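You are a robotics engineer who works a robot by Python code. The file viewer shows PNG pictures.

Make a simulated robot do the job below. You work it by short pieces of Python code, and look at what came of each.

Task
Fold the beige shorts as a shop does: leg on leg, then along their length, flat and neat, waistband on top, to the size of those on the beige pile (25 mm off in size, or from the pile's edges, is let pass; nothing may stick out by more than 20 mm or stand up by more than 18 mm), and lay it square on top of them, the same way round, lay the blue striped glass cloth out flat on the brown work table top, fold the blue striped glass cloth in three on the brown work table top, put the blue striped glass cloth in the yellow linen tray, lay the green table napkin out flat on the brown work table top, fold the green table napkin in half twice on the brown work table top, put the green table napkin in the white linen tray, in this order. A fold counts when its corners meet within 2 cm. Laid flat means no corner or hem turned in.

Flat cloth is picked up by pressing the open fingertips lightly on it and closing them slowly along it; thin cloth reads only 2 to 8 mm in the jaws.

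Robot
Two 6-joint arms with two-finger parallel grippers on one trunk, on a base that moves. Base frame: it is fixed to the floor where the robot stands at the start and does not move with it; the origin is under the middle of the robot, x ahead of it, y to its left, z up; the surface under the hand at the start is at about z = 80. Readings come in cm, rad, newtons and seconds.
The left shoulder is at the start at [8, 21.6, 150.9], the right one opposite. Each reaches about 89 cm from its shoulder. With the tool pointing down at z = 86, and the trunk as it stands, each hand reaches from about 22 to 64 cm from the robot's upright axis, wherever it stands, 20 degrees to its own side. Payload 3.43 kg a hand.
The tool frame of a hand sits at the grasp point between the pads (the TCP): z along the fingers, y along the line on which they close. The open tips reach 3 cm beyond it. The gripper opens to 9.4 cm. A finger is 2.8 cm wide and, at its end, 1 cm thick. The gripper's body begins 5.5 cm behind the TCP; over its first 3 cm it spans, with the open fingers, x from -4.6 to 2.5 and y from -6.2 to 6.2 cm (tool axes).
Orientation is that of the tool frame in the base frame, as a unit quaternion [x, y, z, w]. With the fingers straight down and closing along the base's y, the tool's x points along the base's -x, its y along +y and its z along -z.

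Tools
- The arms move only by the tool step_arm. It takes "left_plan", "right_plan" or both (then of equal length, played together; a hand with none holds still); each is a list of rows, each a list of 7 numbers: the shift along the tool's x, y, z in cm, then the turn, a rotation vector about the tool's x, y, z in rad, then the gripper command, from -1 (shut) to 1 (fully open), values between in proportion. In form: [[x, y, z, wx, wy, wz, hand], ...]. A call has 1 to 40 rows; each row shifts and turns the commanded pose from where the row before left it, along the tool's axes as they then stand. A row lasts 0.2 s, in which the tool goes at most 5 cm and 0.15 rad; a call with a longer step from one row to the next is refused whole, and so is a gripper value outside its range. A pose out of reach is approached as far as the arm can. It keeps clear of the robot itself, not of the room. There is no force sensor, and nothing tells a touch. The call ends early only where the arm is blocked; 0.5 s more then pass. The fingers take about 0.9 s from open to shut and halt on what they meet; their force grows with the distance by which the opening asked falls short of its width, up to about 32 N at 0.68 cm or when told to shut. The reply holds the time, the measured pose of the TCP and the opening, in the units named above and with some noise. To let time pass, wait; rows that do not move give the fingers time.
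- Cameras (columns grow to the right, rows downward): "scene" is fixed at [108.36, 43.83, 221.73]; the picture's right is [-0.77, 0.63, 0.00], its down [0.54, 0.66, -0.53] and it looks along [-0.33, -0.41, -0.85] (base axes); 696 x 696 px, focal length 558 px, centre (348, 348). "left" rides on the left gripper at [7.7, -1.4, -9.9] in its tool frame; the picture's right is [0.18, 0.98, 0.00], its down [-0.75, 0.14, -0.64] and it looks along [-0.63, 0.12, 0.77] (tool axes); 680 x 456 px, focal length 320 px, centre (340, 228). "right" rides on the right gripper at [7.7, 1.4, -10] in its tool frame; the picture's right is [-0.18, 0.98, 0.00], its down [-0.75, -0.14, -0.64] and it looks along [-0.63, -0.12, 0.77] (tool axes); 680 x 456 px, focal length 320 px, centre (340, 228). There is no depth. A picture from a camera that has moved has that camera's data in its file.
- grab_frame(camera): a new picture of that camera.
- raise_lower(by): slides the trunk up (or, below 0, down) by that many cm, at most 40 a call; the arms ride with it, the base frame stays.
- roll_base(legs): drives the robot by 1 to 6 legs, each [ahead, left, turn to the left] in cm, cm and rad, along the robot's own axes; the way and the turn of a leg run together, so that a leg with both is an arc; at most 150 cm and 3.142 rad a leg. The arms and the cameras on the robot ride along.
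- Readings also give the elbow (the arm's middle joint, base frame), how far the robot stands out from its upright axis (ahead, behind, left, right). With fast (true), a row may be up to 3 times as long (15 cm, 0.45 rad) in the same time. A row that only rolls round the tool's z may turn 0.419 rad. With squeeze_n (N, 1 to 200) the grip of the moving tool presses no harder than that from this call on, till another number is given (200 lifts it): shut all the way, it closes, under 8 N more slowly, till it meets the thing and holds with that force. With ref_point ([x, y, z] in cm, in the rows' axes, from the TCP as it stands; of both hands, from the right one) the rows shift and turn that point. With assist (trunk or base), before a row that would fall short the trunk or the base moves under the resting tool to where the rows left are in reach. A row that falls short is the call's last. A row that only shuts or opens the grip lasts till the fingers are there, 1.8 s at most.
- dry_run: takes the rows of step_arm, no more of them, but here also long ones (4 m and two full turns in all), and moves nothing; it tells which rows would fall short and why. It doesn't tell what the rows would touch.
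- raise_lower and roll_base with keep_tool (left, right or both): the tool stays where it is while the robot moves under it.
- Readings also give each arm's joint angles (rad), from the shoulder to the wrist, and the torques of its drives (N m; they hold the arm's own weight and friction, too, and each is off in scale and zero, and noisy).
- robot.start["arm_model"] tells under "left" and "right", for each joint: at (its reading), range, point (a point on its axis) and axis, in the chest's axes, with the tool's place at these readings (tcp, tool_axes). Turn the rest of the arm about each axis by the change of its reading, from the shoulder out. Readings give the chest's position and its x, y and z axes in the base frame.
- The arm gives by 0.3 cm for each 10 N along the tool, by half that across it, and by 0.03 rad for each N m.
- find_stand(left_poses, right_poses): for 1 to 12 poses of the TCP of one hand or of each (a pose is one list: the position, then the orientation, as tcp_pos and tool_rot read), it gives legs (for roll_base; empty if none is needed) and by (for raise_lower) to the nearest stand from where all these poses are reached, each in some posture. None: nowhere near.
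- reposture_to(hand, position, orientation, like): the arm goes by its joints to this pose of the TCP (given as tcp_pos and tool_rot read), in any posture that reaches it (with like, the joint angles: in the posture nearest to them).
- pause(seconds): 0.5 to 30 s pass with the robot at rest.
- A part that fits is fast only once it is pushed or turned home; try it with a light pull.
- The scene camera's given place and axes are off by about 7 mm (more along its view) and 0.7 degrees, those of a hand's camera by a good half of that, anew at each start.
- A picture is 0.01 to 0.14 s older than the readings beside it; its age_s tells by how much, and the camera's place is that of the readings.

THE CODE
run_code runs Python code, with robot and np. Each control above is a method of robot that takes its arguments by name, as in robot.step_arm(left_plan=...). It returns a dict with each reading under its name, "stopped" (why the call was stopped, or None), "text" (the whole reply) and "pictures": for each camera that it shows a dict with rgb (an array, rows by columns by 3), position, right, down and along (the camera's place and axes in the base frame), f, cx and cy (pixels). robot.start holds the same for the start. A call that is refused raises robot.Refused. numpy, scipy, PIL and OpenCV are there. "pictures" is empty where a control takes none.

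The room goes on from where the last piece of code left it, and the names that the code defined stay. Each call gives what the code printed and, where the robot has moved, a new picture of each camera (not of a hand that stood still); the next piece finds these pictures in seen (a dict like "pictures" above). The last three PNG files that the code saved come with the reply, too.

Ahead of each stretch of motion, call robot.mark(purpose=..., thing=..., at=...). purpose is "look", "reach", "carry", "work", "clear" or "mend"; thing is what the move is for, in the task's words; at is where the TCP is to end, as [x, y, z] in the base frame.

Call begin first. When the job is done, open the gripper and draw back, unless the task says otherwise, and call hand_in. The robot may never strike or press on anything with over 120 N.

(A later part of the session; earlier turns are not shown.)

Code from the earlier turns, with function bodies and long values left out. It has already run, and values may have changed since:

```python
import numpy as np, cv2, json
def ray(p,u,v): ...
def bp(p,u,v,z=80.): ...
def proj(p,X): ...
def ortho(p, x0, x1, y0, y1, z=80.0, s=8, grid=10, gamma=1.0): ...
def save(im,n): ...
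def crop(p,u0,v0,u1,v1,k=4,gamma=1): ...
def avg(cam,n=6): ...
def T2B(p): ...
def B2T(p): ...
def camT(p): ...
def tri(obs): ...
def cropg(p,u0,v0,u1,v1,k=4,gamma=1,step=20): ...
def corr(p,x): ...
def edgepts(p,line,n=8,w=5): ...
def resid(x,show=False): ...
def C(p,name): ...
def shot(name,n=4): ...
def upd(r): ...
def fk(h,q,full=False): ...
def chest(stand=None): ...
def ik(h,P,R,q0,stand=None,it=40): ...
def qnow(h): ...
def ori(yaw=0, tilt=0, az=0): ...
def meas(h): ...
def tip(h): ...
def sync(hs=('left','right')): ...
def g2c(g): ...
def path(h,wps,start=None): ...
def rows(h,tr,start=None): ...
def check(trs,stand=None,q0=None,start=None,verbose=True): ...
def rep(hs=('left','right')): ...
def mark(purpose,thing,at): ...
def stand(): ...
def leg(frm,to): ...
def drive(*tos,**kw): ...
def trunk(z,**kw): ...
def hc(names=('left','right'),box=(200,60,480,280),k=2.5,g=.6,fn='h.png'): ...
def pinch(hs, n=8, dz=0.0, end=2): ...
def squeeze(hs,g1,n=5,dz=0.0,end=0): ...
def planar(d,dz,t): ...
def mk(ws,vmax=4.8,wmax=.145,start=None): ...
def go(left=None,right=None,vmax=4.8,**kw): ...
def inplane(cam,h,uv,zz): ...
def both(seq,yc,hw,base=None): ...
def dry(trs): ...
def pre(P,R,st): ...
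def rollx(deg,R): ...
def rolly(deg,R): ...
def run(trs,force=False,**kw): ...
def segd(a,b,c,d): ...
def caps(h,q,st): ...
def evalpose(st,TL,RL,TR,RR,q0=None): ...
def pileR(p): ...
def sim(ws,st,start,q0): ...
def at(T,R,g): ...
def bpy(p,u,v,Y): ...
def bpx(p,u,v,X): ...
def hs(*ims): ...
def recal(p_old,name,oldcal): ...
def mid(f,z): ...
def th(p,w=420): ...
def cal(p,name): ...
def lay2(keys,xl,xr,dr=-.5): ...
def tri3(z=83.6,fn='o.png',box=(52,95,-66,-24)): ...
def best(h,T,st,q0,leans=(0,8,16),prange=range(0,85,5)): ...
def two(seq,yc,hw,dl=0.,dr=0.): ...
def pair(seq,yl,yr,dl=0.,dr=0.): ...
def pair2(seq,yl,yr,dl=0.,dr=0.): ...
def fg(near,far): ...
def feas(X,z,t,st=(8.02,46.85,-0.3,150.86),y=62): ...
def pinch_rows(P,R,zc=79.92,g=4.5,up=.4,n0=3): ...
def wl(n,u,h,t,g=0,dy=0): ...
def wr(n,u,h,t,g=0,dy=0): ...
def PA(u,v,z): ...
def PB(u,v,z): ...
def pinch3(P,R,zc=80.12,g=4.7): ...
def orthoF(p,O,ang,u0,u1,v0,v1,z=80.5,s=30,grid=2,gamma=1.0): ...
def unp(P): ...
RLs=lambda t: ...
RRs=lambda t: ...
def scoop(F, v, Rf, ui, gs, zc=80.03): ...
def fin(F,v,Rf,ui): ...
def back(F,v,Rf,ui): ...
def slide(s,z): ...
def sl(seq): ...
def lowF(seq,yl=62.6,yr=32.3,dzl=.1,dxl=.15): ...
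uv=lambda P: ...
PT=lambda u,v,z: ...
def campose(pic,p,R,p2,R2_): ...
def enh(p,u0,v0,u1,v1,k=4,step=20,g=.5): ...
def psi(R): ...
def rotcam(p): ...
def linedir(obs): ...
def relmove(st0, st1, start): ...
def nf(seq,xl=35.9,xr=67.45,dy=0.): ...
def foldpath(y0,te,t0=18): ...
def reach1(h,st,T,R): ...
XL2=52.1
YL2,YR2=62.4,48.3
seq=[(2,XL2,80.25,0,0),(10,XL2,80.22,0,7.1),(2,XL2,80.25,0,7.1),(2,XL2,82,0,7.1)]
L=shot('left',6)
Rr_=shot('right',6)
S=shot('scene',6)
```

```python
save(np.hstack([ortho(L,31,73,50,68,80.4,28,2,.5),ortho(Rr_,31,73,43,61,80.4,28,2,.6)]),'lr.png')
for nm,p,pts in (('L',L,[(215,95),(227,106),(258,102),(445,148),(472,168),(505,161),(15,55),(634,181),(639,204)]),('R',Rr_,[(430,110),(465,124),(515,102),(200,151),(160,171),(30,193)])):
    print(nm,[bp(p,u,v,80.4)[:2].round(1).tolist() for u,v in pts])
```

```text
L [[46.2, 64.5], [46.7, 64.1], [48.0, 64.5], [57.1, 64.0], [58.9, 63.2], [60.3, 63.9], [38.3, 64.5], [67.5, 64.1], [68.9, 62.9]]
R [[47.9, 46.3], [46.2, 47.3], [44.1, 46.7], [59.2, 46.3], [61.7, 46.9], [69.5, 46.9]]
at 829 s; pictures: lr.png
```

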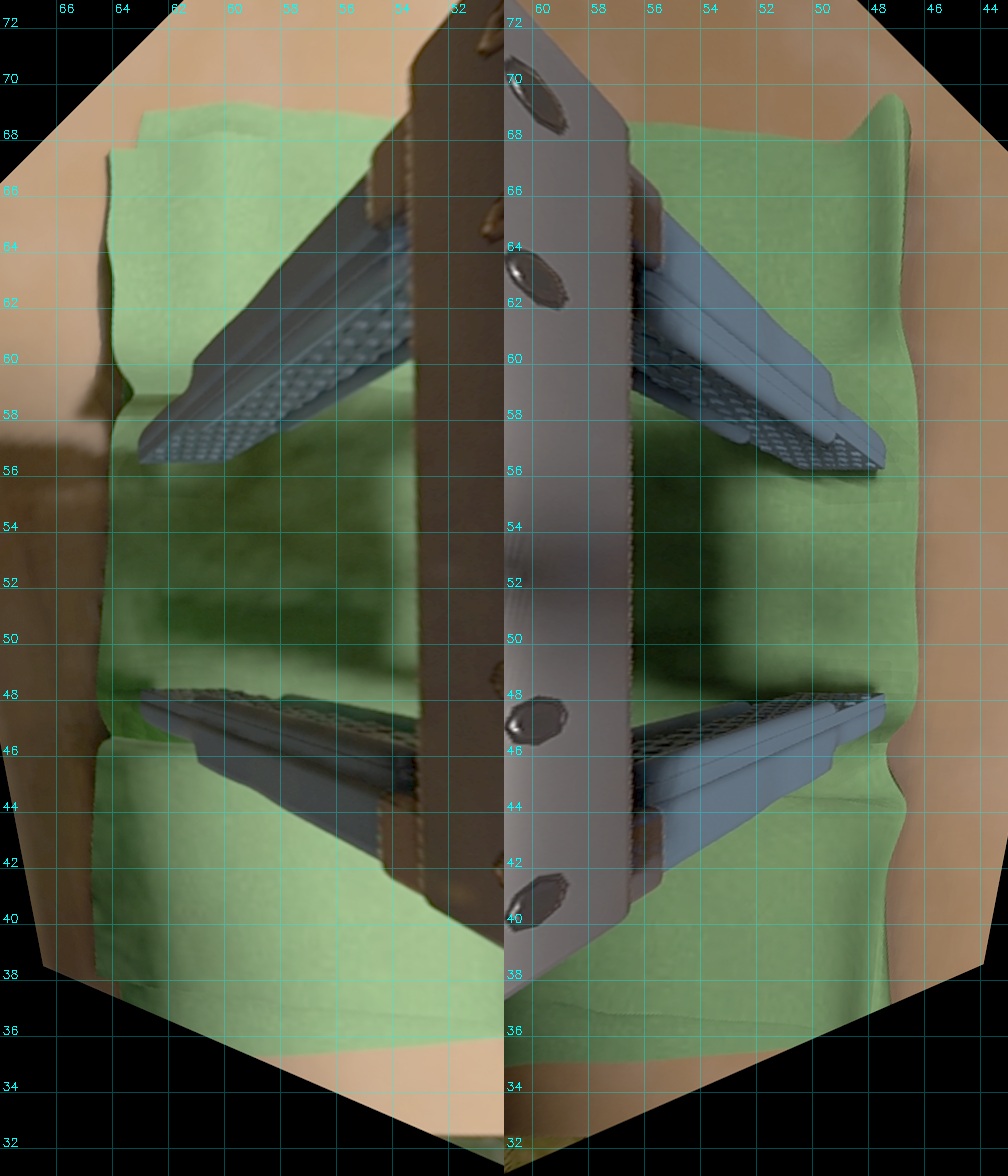

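```python
def spread(Xin,g0,dl,dr,sgn,zp=80.1,yl=62.0,yr=48.7,n0=(2,3)):
    # inner finger's inner face stays at Xin, the outer one travels by dl / dr in direction sgn
    W={}
    for h,y,d_,yaw in (('left',yl,dl,-90),('right',yr,dr,90)):
        R=ori(yaw,0,0);c0=Xin+sgn*g0/2;c1=Xin+sgn*(g0+d_)/2
        W[h]=[(n0[1],[c0,y,83.3],R,g0),(3,[c0,y,zp+.1],R,g0),(1,[c0,y,zp],R,g0),(6,[c1,y,zp],R,g0+d_),(1,[c1+sgn*.02,y,zp+.02],R,g0+d_),(3,[c1,y,83.3],R,g0+d_)]
    return W
W=spread(49.1,6.4,2.9,1.8,-1)
for h,y,yaw in (('left',62.3,-90),('right',48.4,90)): W[h]=[(1,[51.8,y,83.2],ori(yaw,0,0),7.1)]+W[h]
mark('mend','green table napkin',[44.5,55.3,83.1])
go(**W)
L=shot('left',6);Rr_=shot('right',6);S=shot('scene',6)
save(np.hstack([ortho(L,31,73,50,68,80.4,28,2,.5),ortho(Rr_,31,73,43,61,80.4,28,2,.6)]),'lr.png')
save(ortho(S,28,74,40,72,80.4,24,2,.7),'s.png')
```

```text
left n 18 OK err 0.001 marg 0.41@17 elbowz 110 dq 0.14 |q6|min 1.46 q4min 0.94 step 2.7 turn 0.000 [-0.34  0.28  1.31  0.   -1.6  -1.24]
right n 18 OK err 0.001 marg 0.41@17 elbowz 110 dq 0.14 |q6|min 1.47 q4min 0.96 step 2.7 turn 0.000 [-0.32  0.29  1.31 -0.   -1.59 -1.24]
  left tip [44.36 61.99 83.3 ] d [-0.09 -0.02  0.  ] drot 0.006 gap 9.24 t 833.6
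  right tip [45.26 48.7  83.2 ] d [ 0.25 -0.01 -0.1 ] drot 0.004 gap 8.21 t 833.6
at 834 s; pictures: scene, right, left, lr.png, s.png
```

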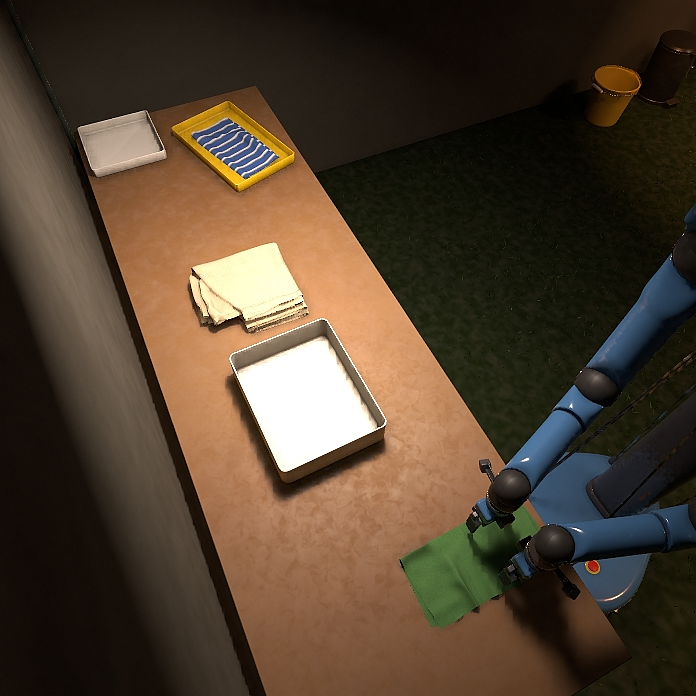

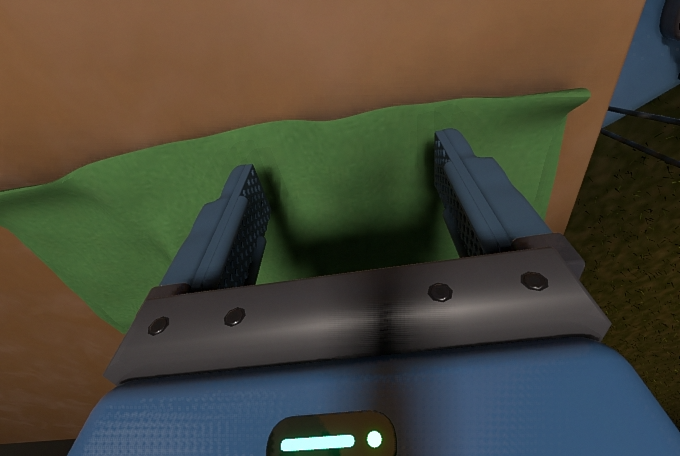

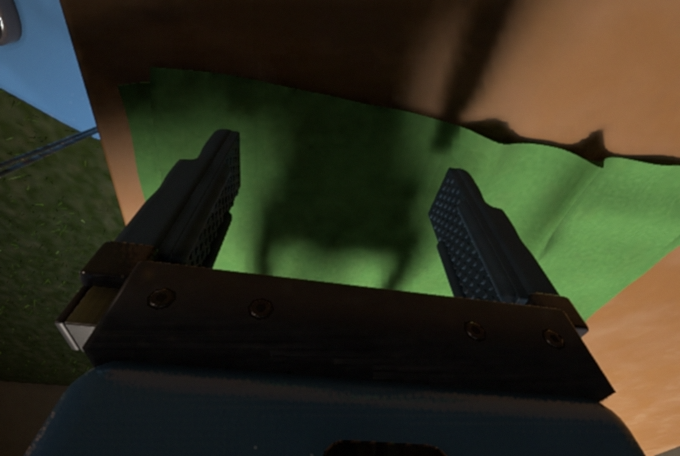

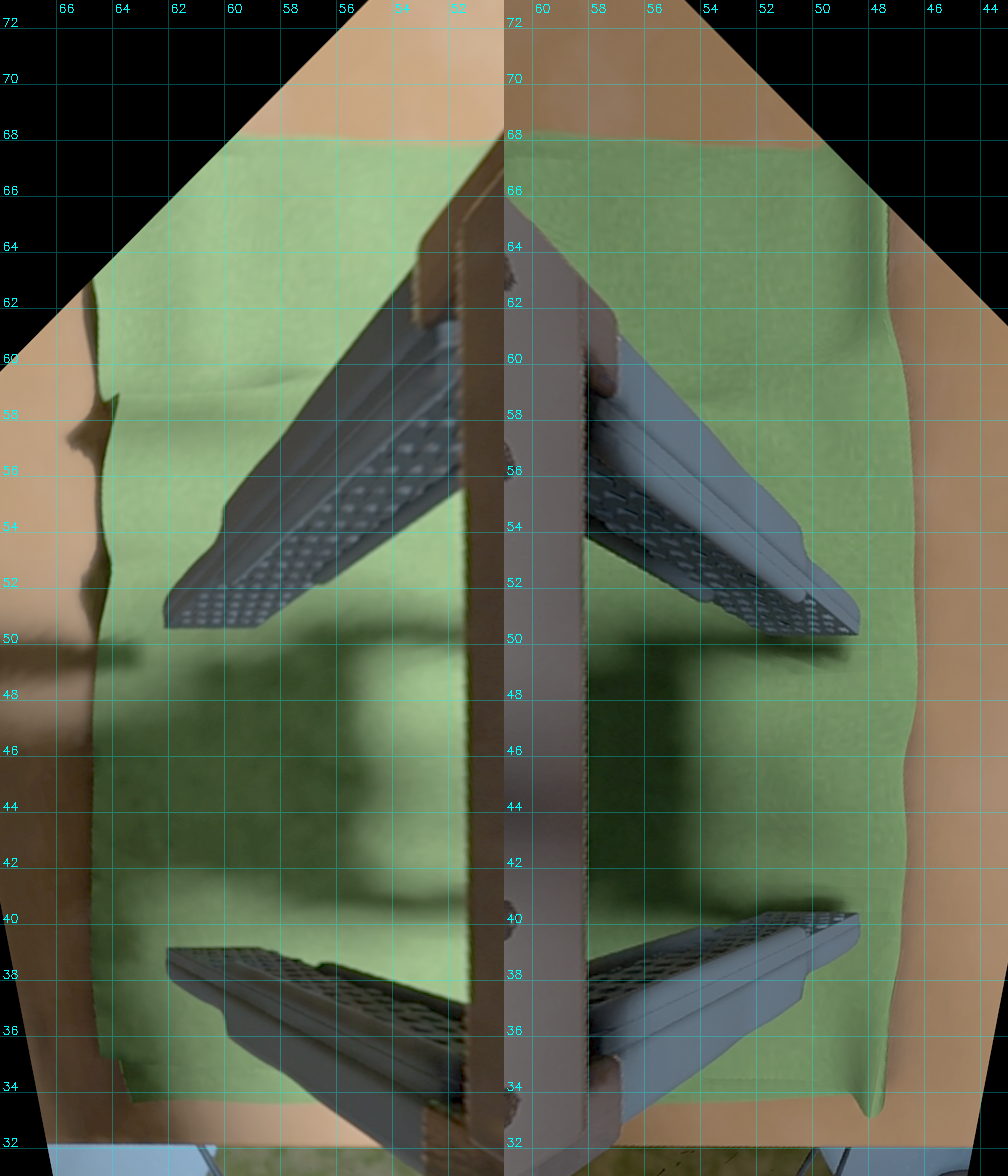

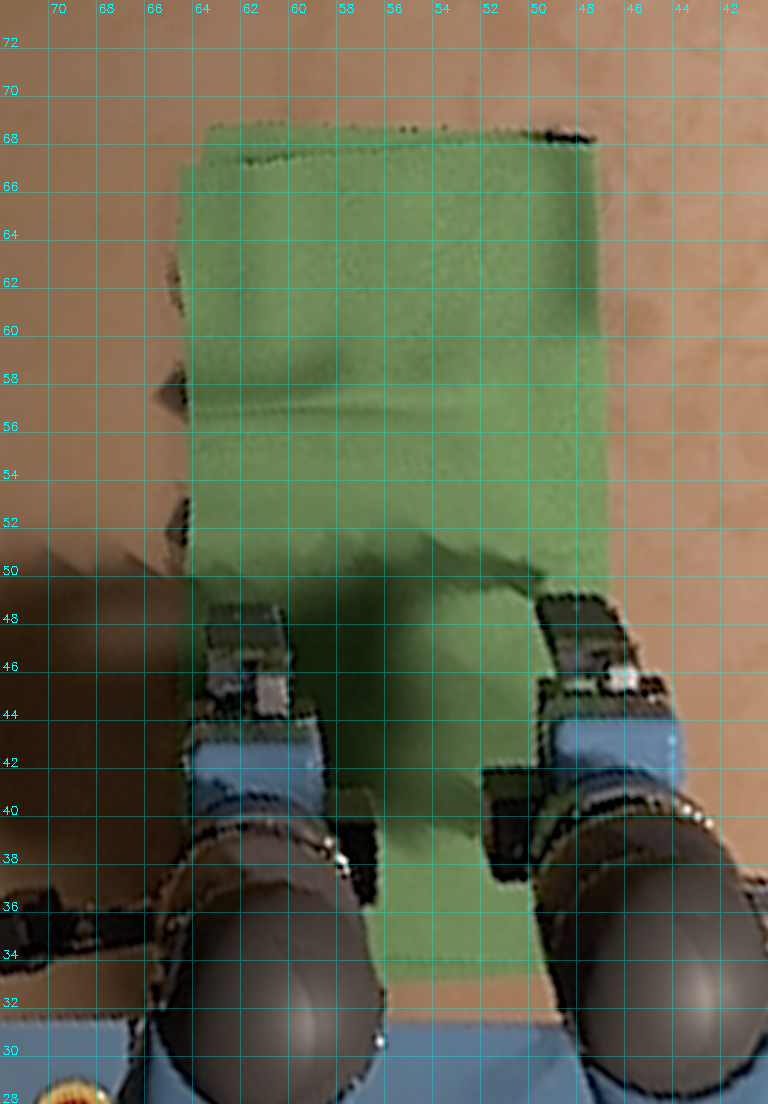

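```python
mark('mend','green table napkin',[59,55.3,83.1])
drive((0.3,55,0))
W=spread(54.5,6.5,2.6,1.6,1,yl=62.0,yr=48.6,n0=(2,4))
for h in W: W[h][0]=(4,W[h][0][1]+np.array([0,0,.4]),)+W[h][0][2:]
go(**W)
L=shot('left',6);Rr_=shot('right',6);S=shot('scene',6)
save(np.hstack([ortho(L,31,73,50,68,80.4,28,2,.5),ortho(Rr_,31,73,43,61,80.4,28,2,.6)]),'lr.png')
save(ortho(S,28,74,40,72,80.4,24,2,.7),'s.png')
```

```text
drive [[6.65, -0.17, -0.01]] stopped None stand [ 0. 55.] 0.0 deg z 143.4 dt 1.4
left n 18 OK err 0.001 marg 0.42@0 elbowz 110 dq 0.12 |q6|min 1.30 q4min 0.70 step 2.4 turn 0.003 [-0.28  0.55  0.9   0.   -1.44 -1.29]
right n 18 OK err 0.001 marg 0.43@0 elbowz 110 dq 0.11 |q6|min 1.31 q4min 0.73 step 2.1 turn 0.004 [-0.29  0.53  0.92  0.   -1.45 -1.28]
  left tip [59.36 61.92 83.21] d [ 0.31 -0.06 -0.09] drot 0.005 gap 9.14 t 839.9
  right tip [58.65 48.64 83.21] d [ 0.1   0.03 -0.09] drot 0.004 gap 8.12 t 839.9
at 840 s; pictures: scene, right, left, lr.png, s.png
```

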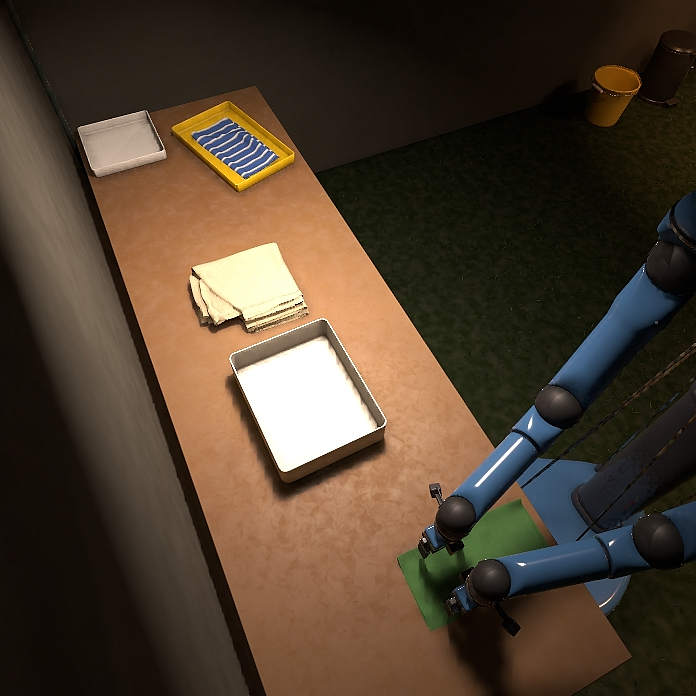

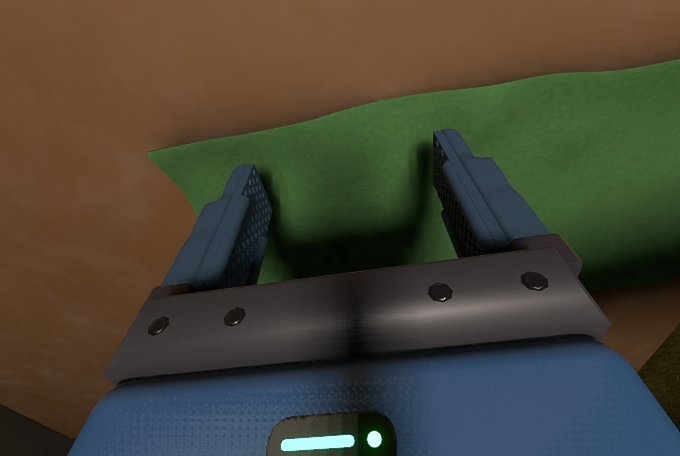

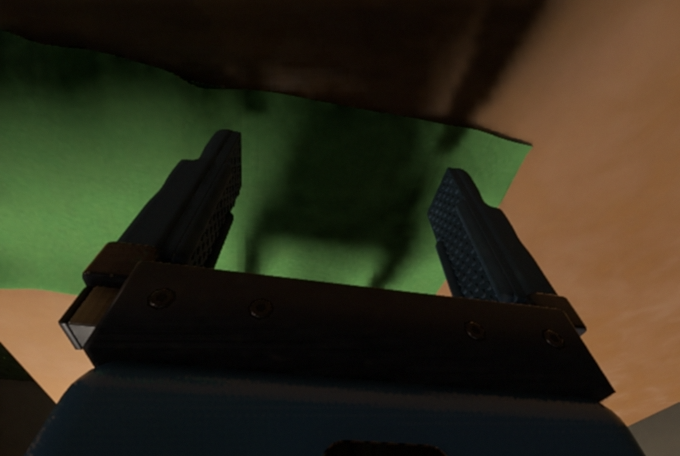

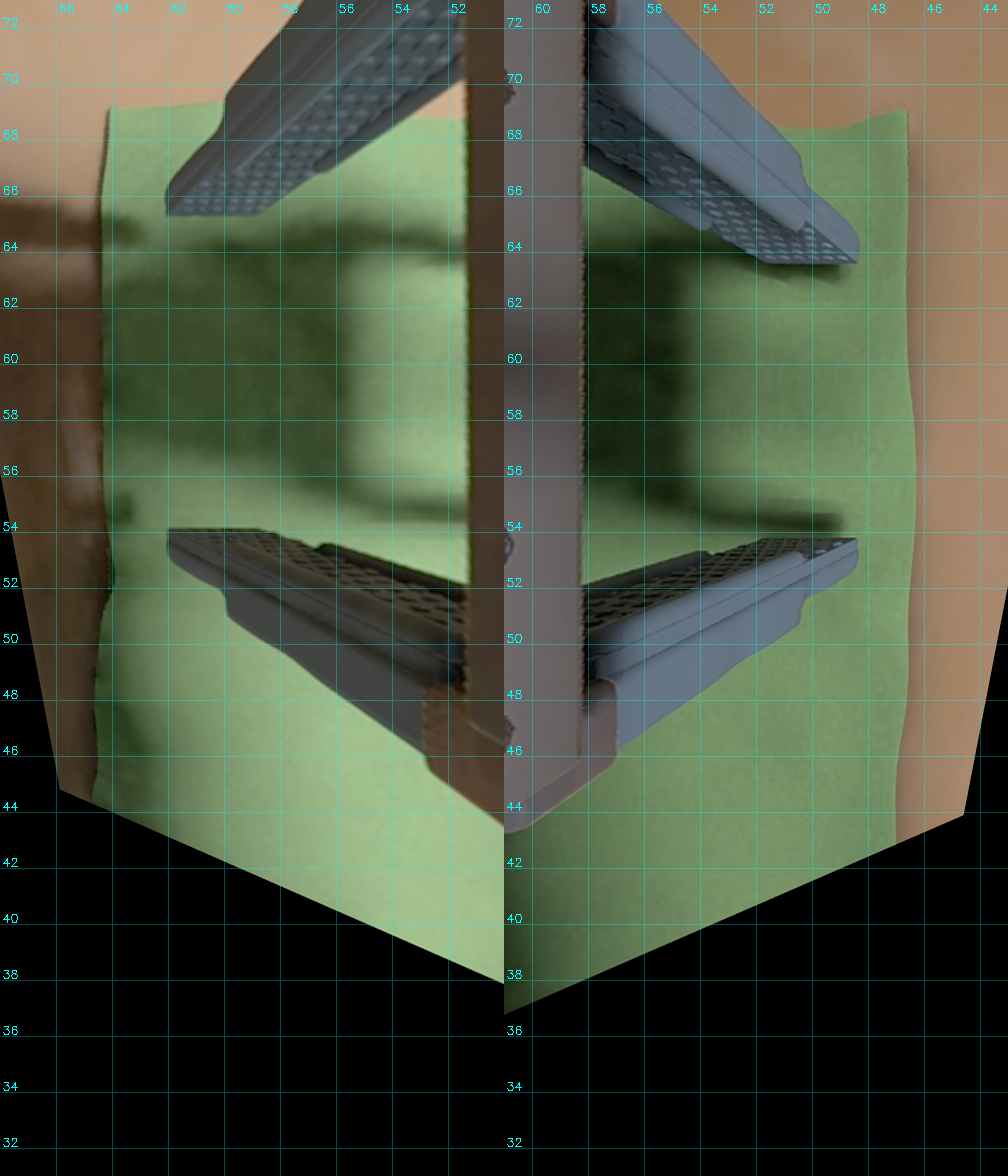

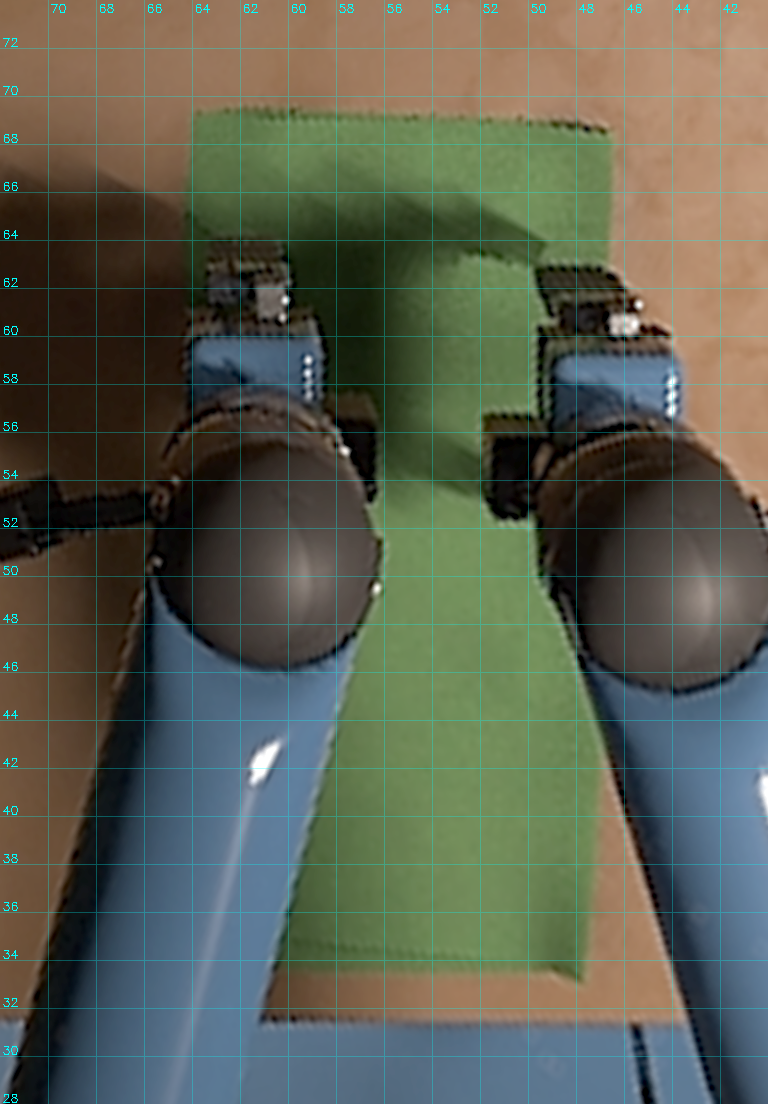

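```python
mark('mend','green table napkin',[34.9,61.8,83.2])
go(left=[(4,[48,62,85.5],ori(-90,0,0),5.5),(5,[34.9,61.8,84],ori(-90,0,0),3)],right=[(4,[53,48.3,85],ori(90,0,0),7),(5,[51.1,48.2,84.5],ori(90,0,0),6)])
L=shot('left',8);Rr_=shot('right',6);S=shot('scene',6)
save(ortho(L,29,47,52,68,80.3,60,1,.55),'l.png')
save(ortho(S,28,74,40,72,80.4,24,2,.7),'s.png')
```

```text
left n 9 OK err 0.001 marg 0.28@5 elbowz 107 dq 0.19 |q6|min 1.50 q4min 1.01 step 3.7 turn 0.000 [-0.5  -0.15  1.85  0.   -1.7  -1.07]
right n 9 OK err 0.001 marg 0.37@6 elbowz 110 dq 0.12 |q6|min 1.49 q4min 1.00 step 2.0 turn 0.000 [-0.33  0.27  1.36 -0.   -1.64 -1.24]
  left tip [34.91 61.84 83.94] d [ 0.02  0.03 -0.06] drot 0.006 gap 2.98 t 842.3
  right tip [51.15 48.13 84.54] d [ 0.06 -0.06  0.04] drot 0.005 gap 5.98 t 842.3
at 842 s; pictures: scene, right, left, l.png, s.png
```

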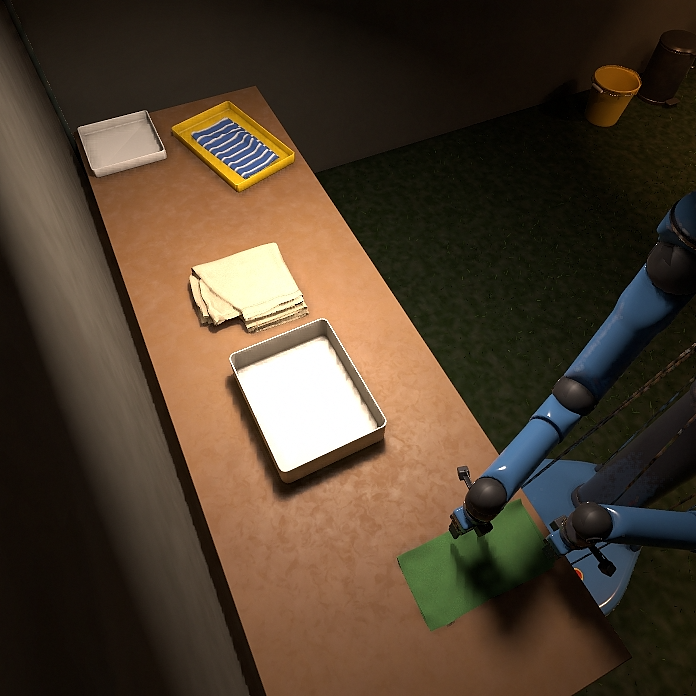

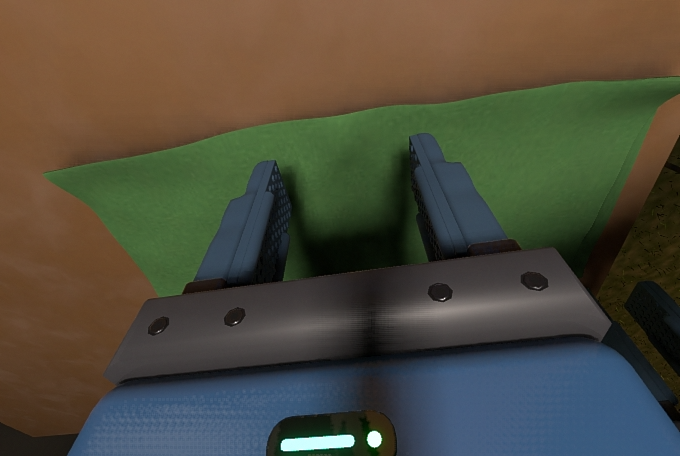

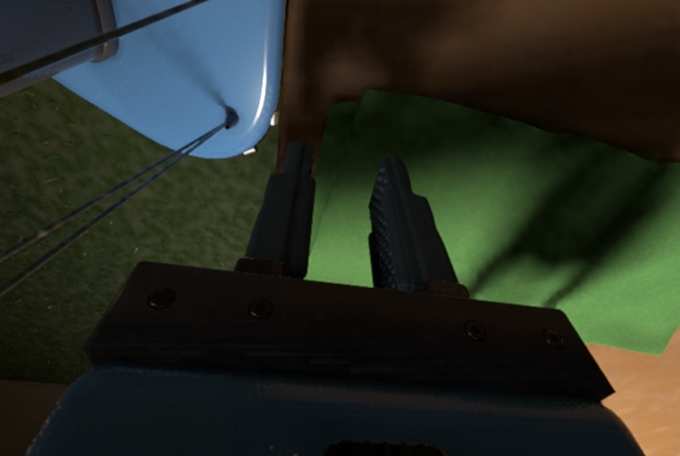

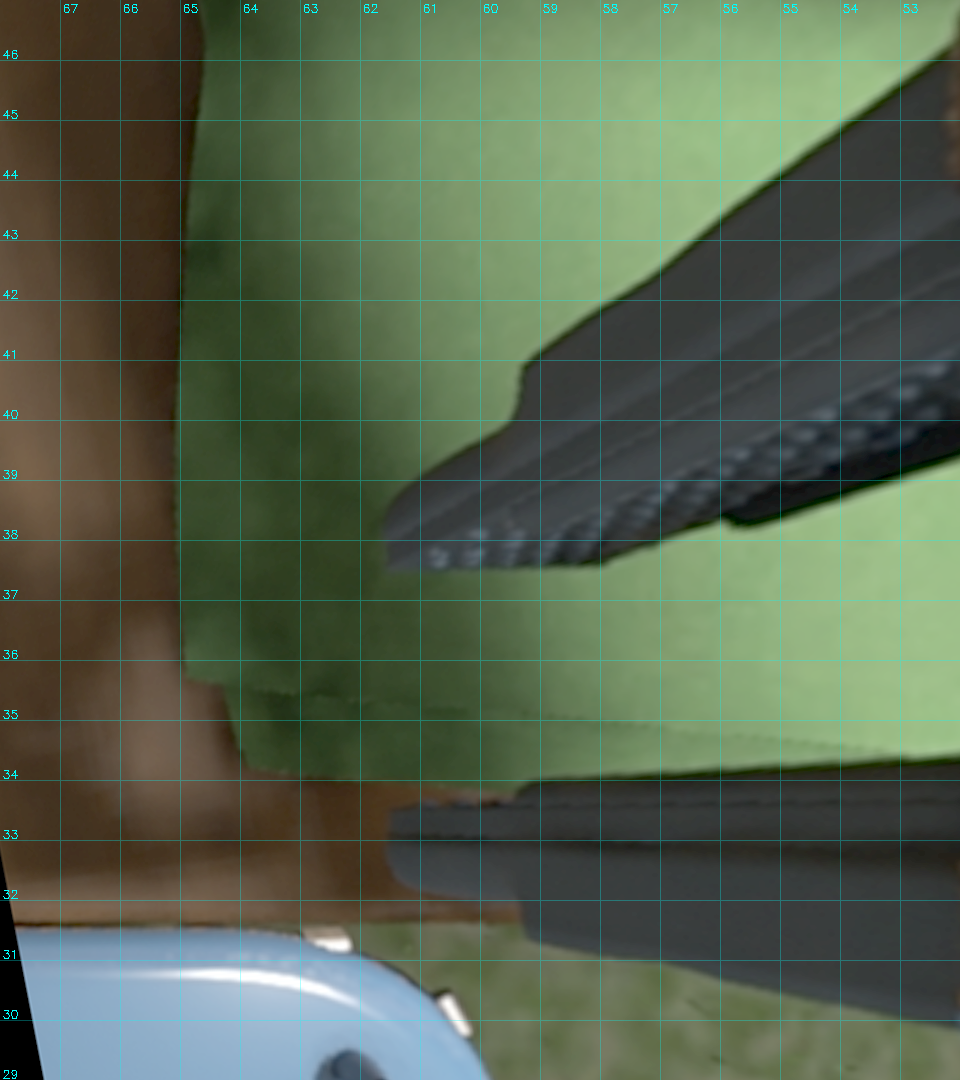

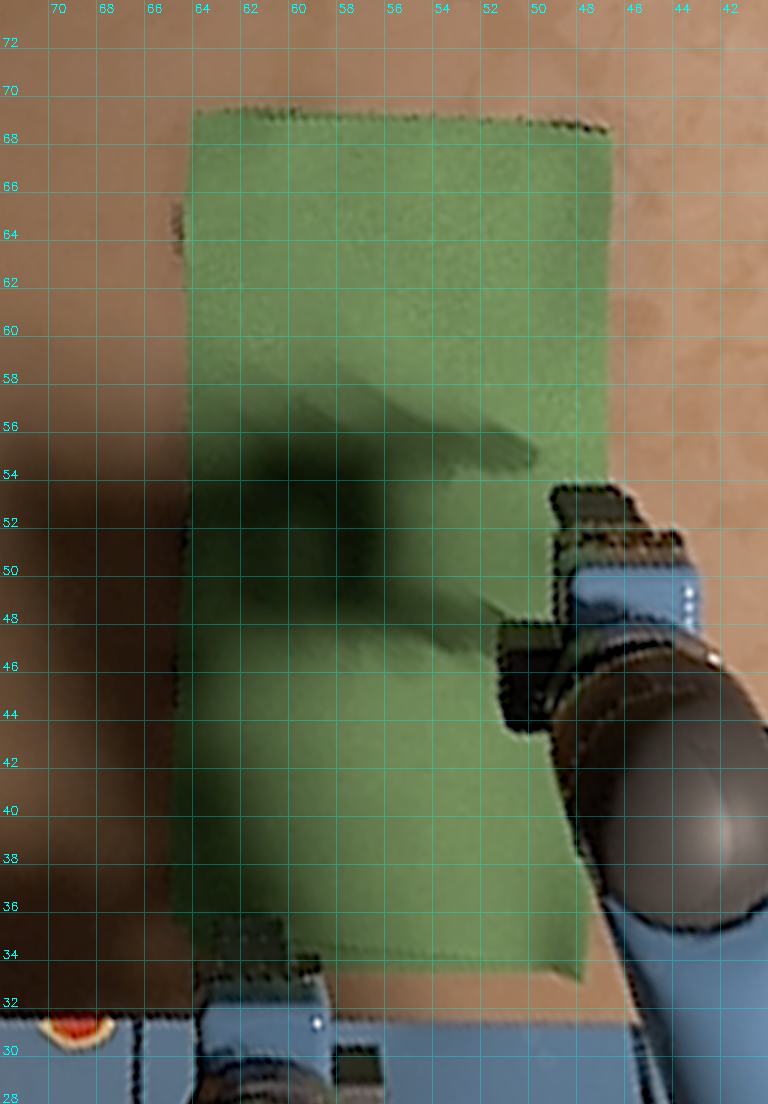

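```python
RJ=ori(-90,2.2,0);Xi=34.25;g0,g1=3.2,2.05
go(left=[(3,[Xi+g0/2,61.8,80.5],RJ,g0),(2,[Xi+g0/2,61.8,80.14],RJ,g0),(1,[Xi+g0/2,61.8,80.12],RJ,g0),(3,[Xi+g1/2,61.8,80.12],RJ,g1),(2,[Xi+g1/2-.02,61.8,80.14],RJ,g1),(3,[Xi+g1/2,61.8,83.5],RJ,g1)])
L=shot('left',8);S=shot('scene',6)
save(ortho(L,29,47,52,68,80.3,60,1,.55),'l.png')
save(ortho(S,28,74,40,72,80.4,24,2,.7),'s.png')
```

```text
left n 14 OK err 0.001 marg 0.34@0 elbowz 107 dq 0.06 |q6|min 1.54 q4min 1.72 step 1.7 turn 0.016 [-0.51 -0.16  1.84 -0.02 -1.65 -1.06]
  left tip [35.44 61.77 83.43] d [ 0.17 -0.02 -0.07] drot 0.007 gap 2.58 t 845.8
at 846 s; pictures: scene, left, l.png, s.png
```

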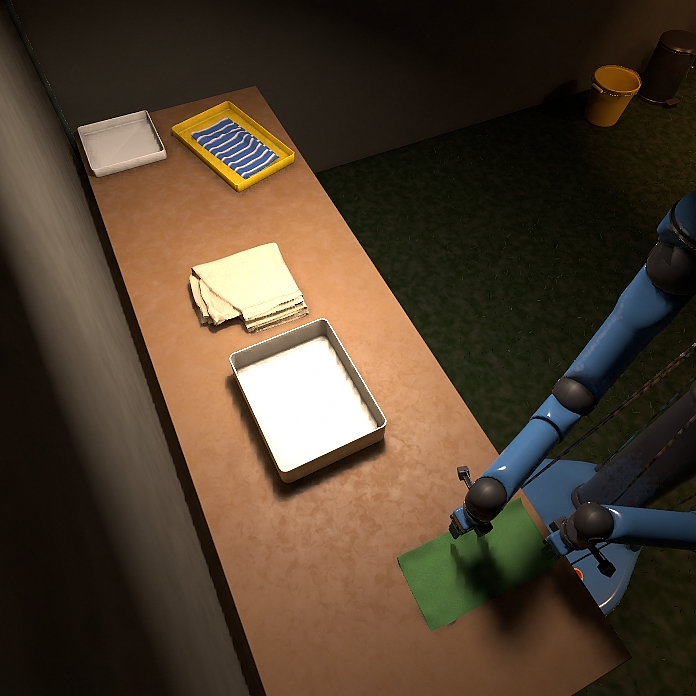

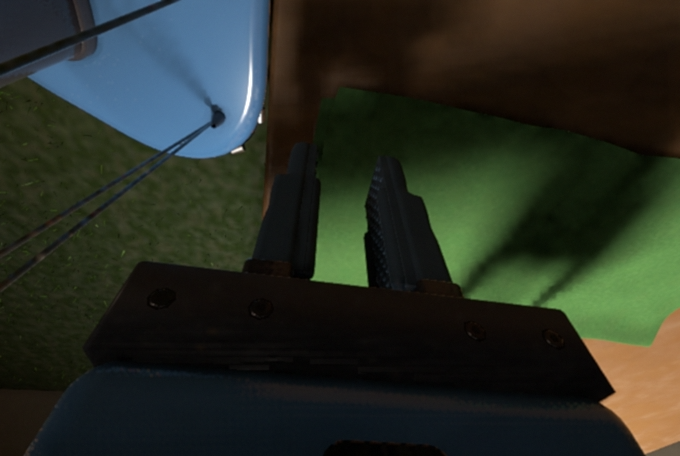

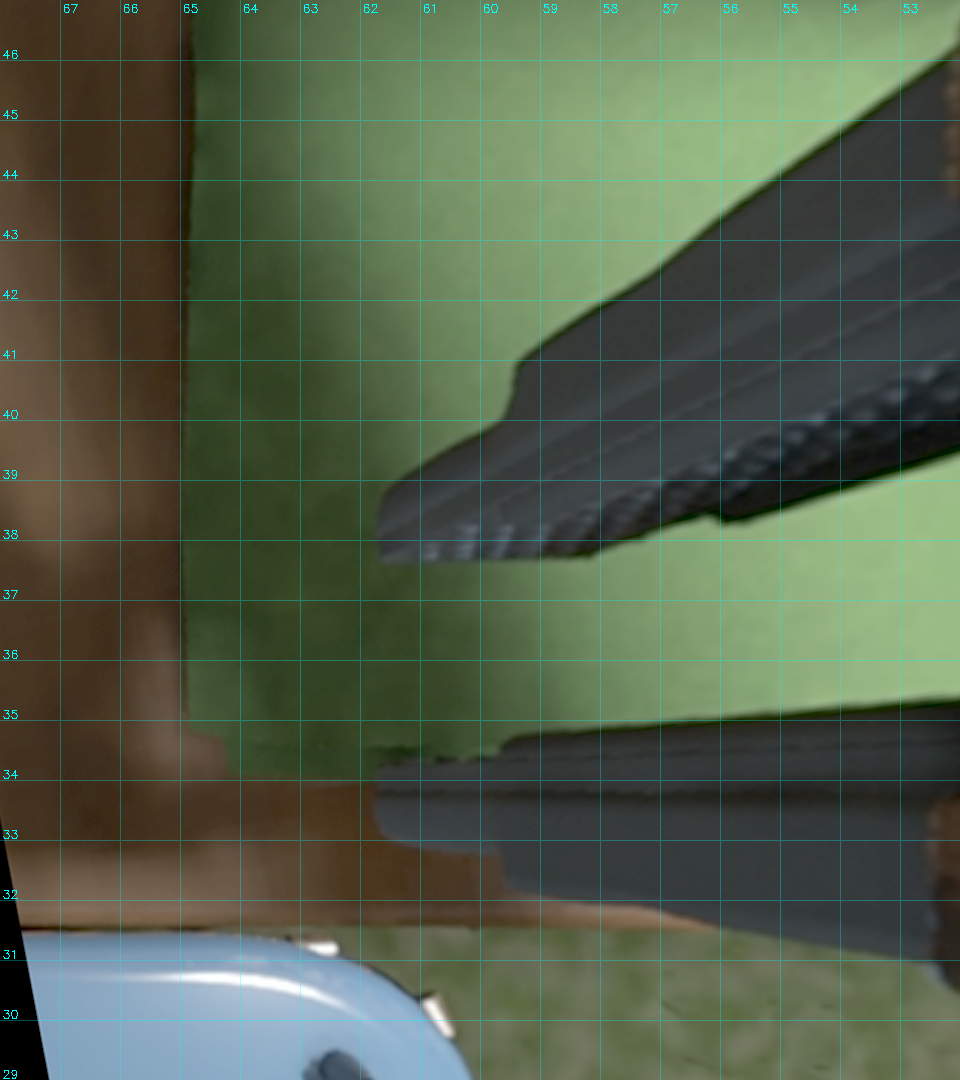

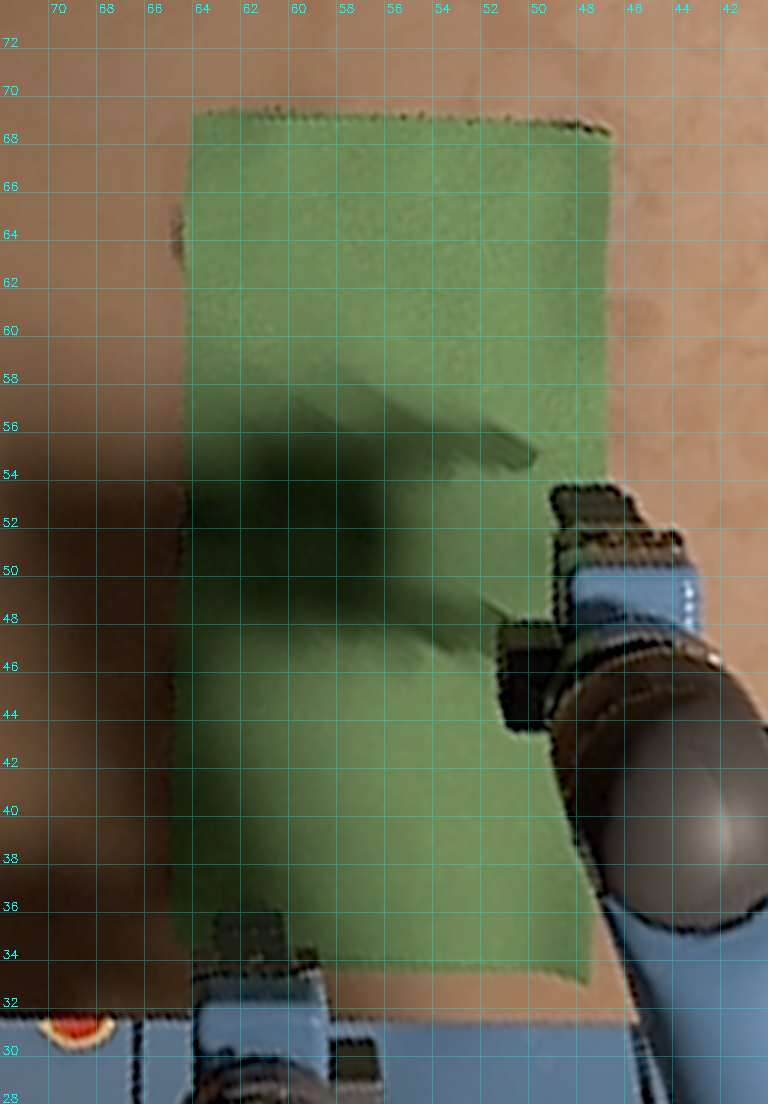

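```python
PL2=np.array([51.75,62.0]);PR2=np.array([51.15,48.2]);RL2=ori(-92.5,0,0);RR2=ori(87.5,0,0);ZP=79.85
mark('reach','green table napkin',[51.5,55.1,82.9])
go(left=[(4,[46,62,84.5],RL2,5),(3,np.r_[PL2,82],RL2,6),(2,np.r_[PL2,80.4],RL2,6),(2,np.r_[PL2,ZP],RL2,6)],
   right=[(4,np.r_[PR2,83.5],RR2,6),(3,np.r_[PR2,82],RR2,6),(2,np.r_[PR2,80.4],RR2,6),(2,np.r_[PR2,ZP],RR2,6)])
squeeze(['left','right'],2.6,n=7)
L=shot('left',8);Rr_=shot('right',6);S=shot('scene',6)
save(np.vstack([cropg(L,280,110,420,200,8,.4),cropg(Rr_,270,110,410,200,8,.6)]),'lr.png')
save(ortho(S,28,74,40,72,80.4,24,2,.7),'s.png')
save(ortho(L,33,72,50,67,80.4,30,2,.5),'lo.png')
```

```text
left n 11 OK err 0.001 marg 0.32@2 elbowz 107 dq 0.12 |q6|min 1.47 q4min 1.16 step 3.6 turn 0.017 [-0.32  0.31  1.16  0.   -1.47 -1.29]
right n 11 OK err 0.000 marg 0.37@0 elbowz 110 dq 0.03 |q6|min 1.48 q4min 1.18 step 0.9 turn 0.013 [-0.33  0.3   1.18 -0.   -1.48 -1.19]
  left tip [51.94 61.97 80.08] d [ 0.19 -0.04  0.23] drot 0.007 gap 5.98 t 848.4
  right tip [51.1  48.18 80.06] d [-0.04 -0.02  0.21] drot 0.002 gap 5.97 t 848.4
left n 7 OK err 0.000 marg 0.54@0 elbowz 110 dq 0.00 |q6|min 1.47 q4min 1.15 step 0.0 turn 0.000 [-0.32  0.31  1.15  0.   -1.47 -1.29]
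right n 7 OK err 0.000 marg 0.53@0 elbowz 110 dq 0.00 |q6|min 1.48 q4min 1.18 step 0.0 turn 0.000 [-0.33  0.3   1.18  0.   -1.48 -1.2 ]
  left tip [51.93 61.97 80.09] d [ 0.19 -0.04  0.24] drot 0.006 gap 2.45 t 851.4
  right tip [51.07 48.2  80.06] d [-0.09 -0.    0.21] drot 0.005 gap 2.49 t 851.4
at 851 s; pictures: scene, right, left, lr.png, s.png, lo.png
```

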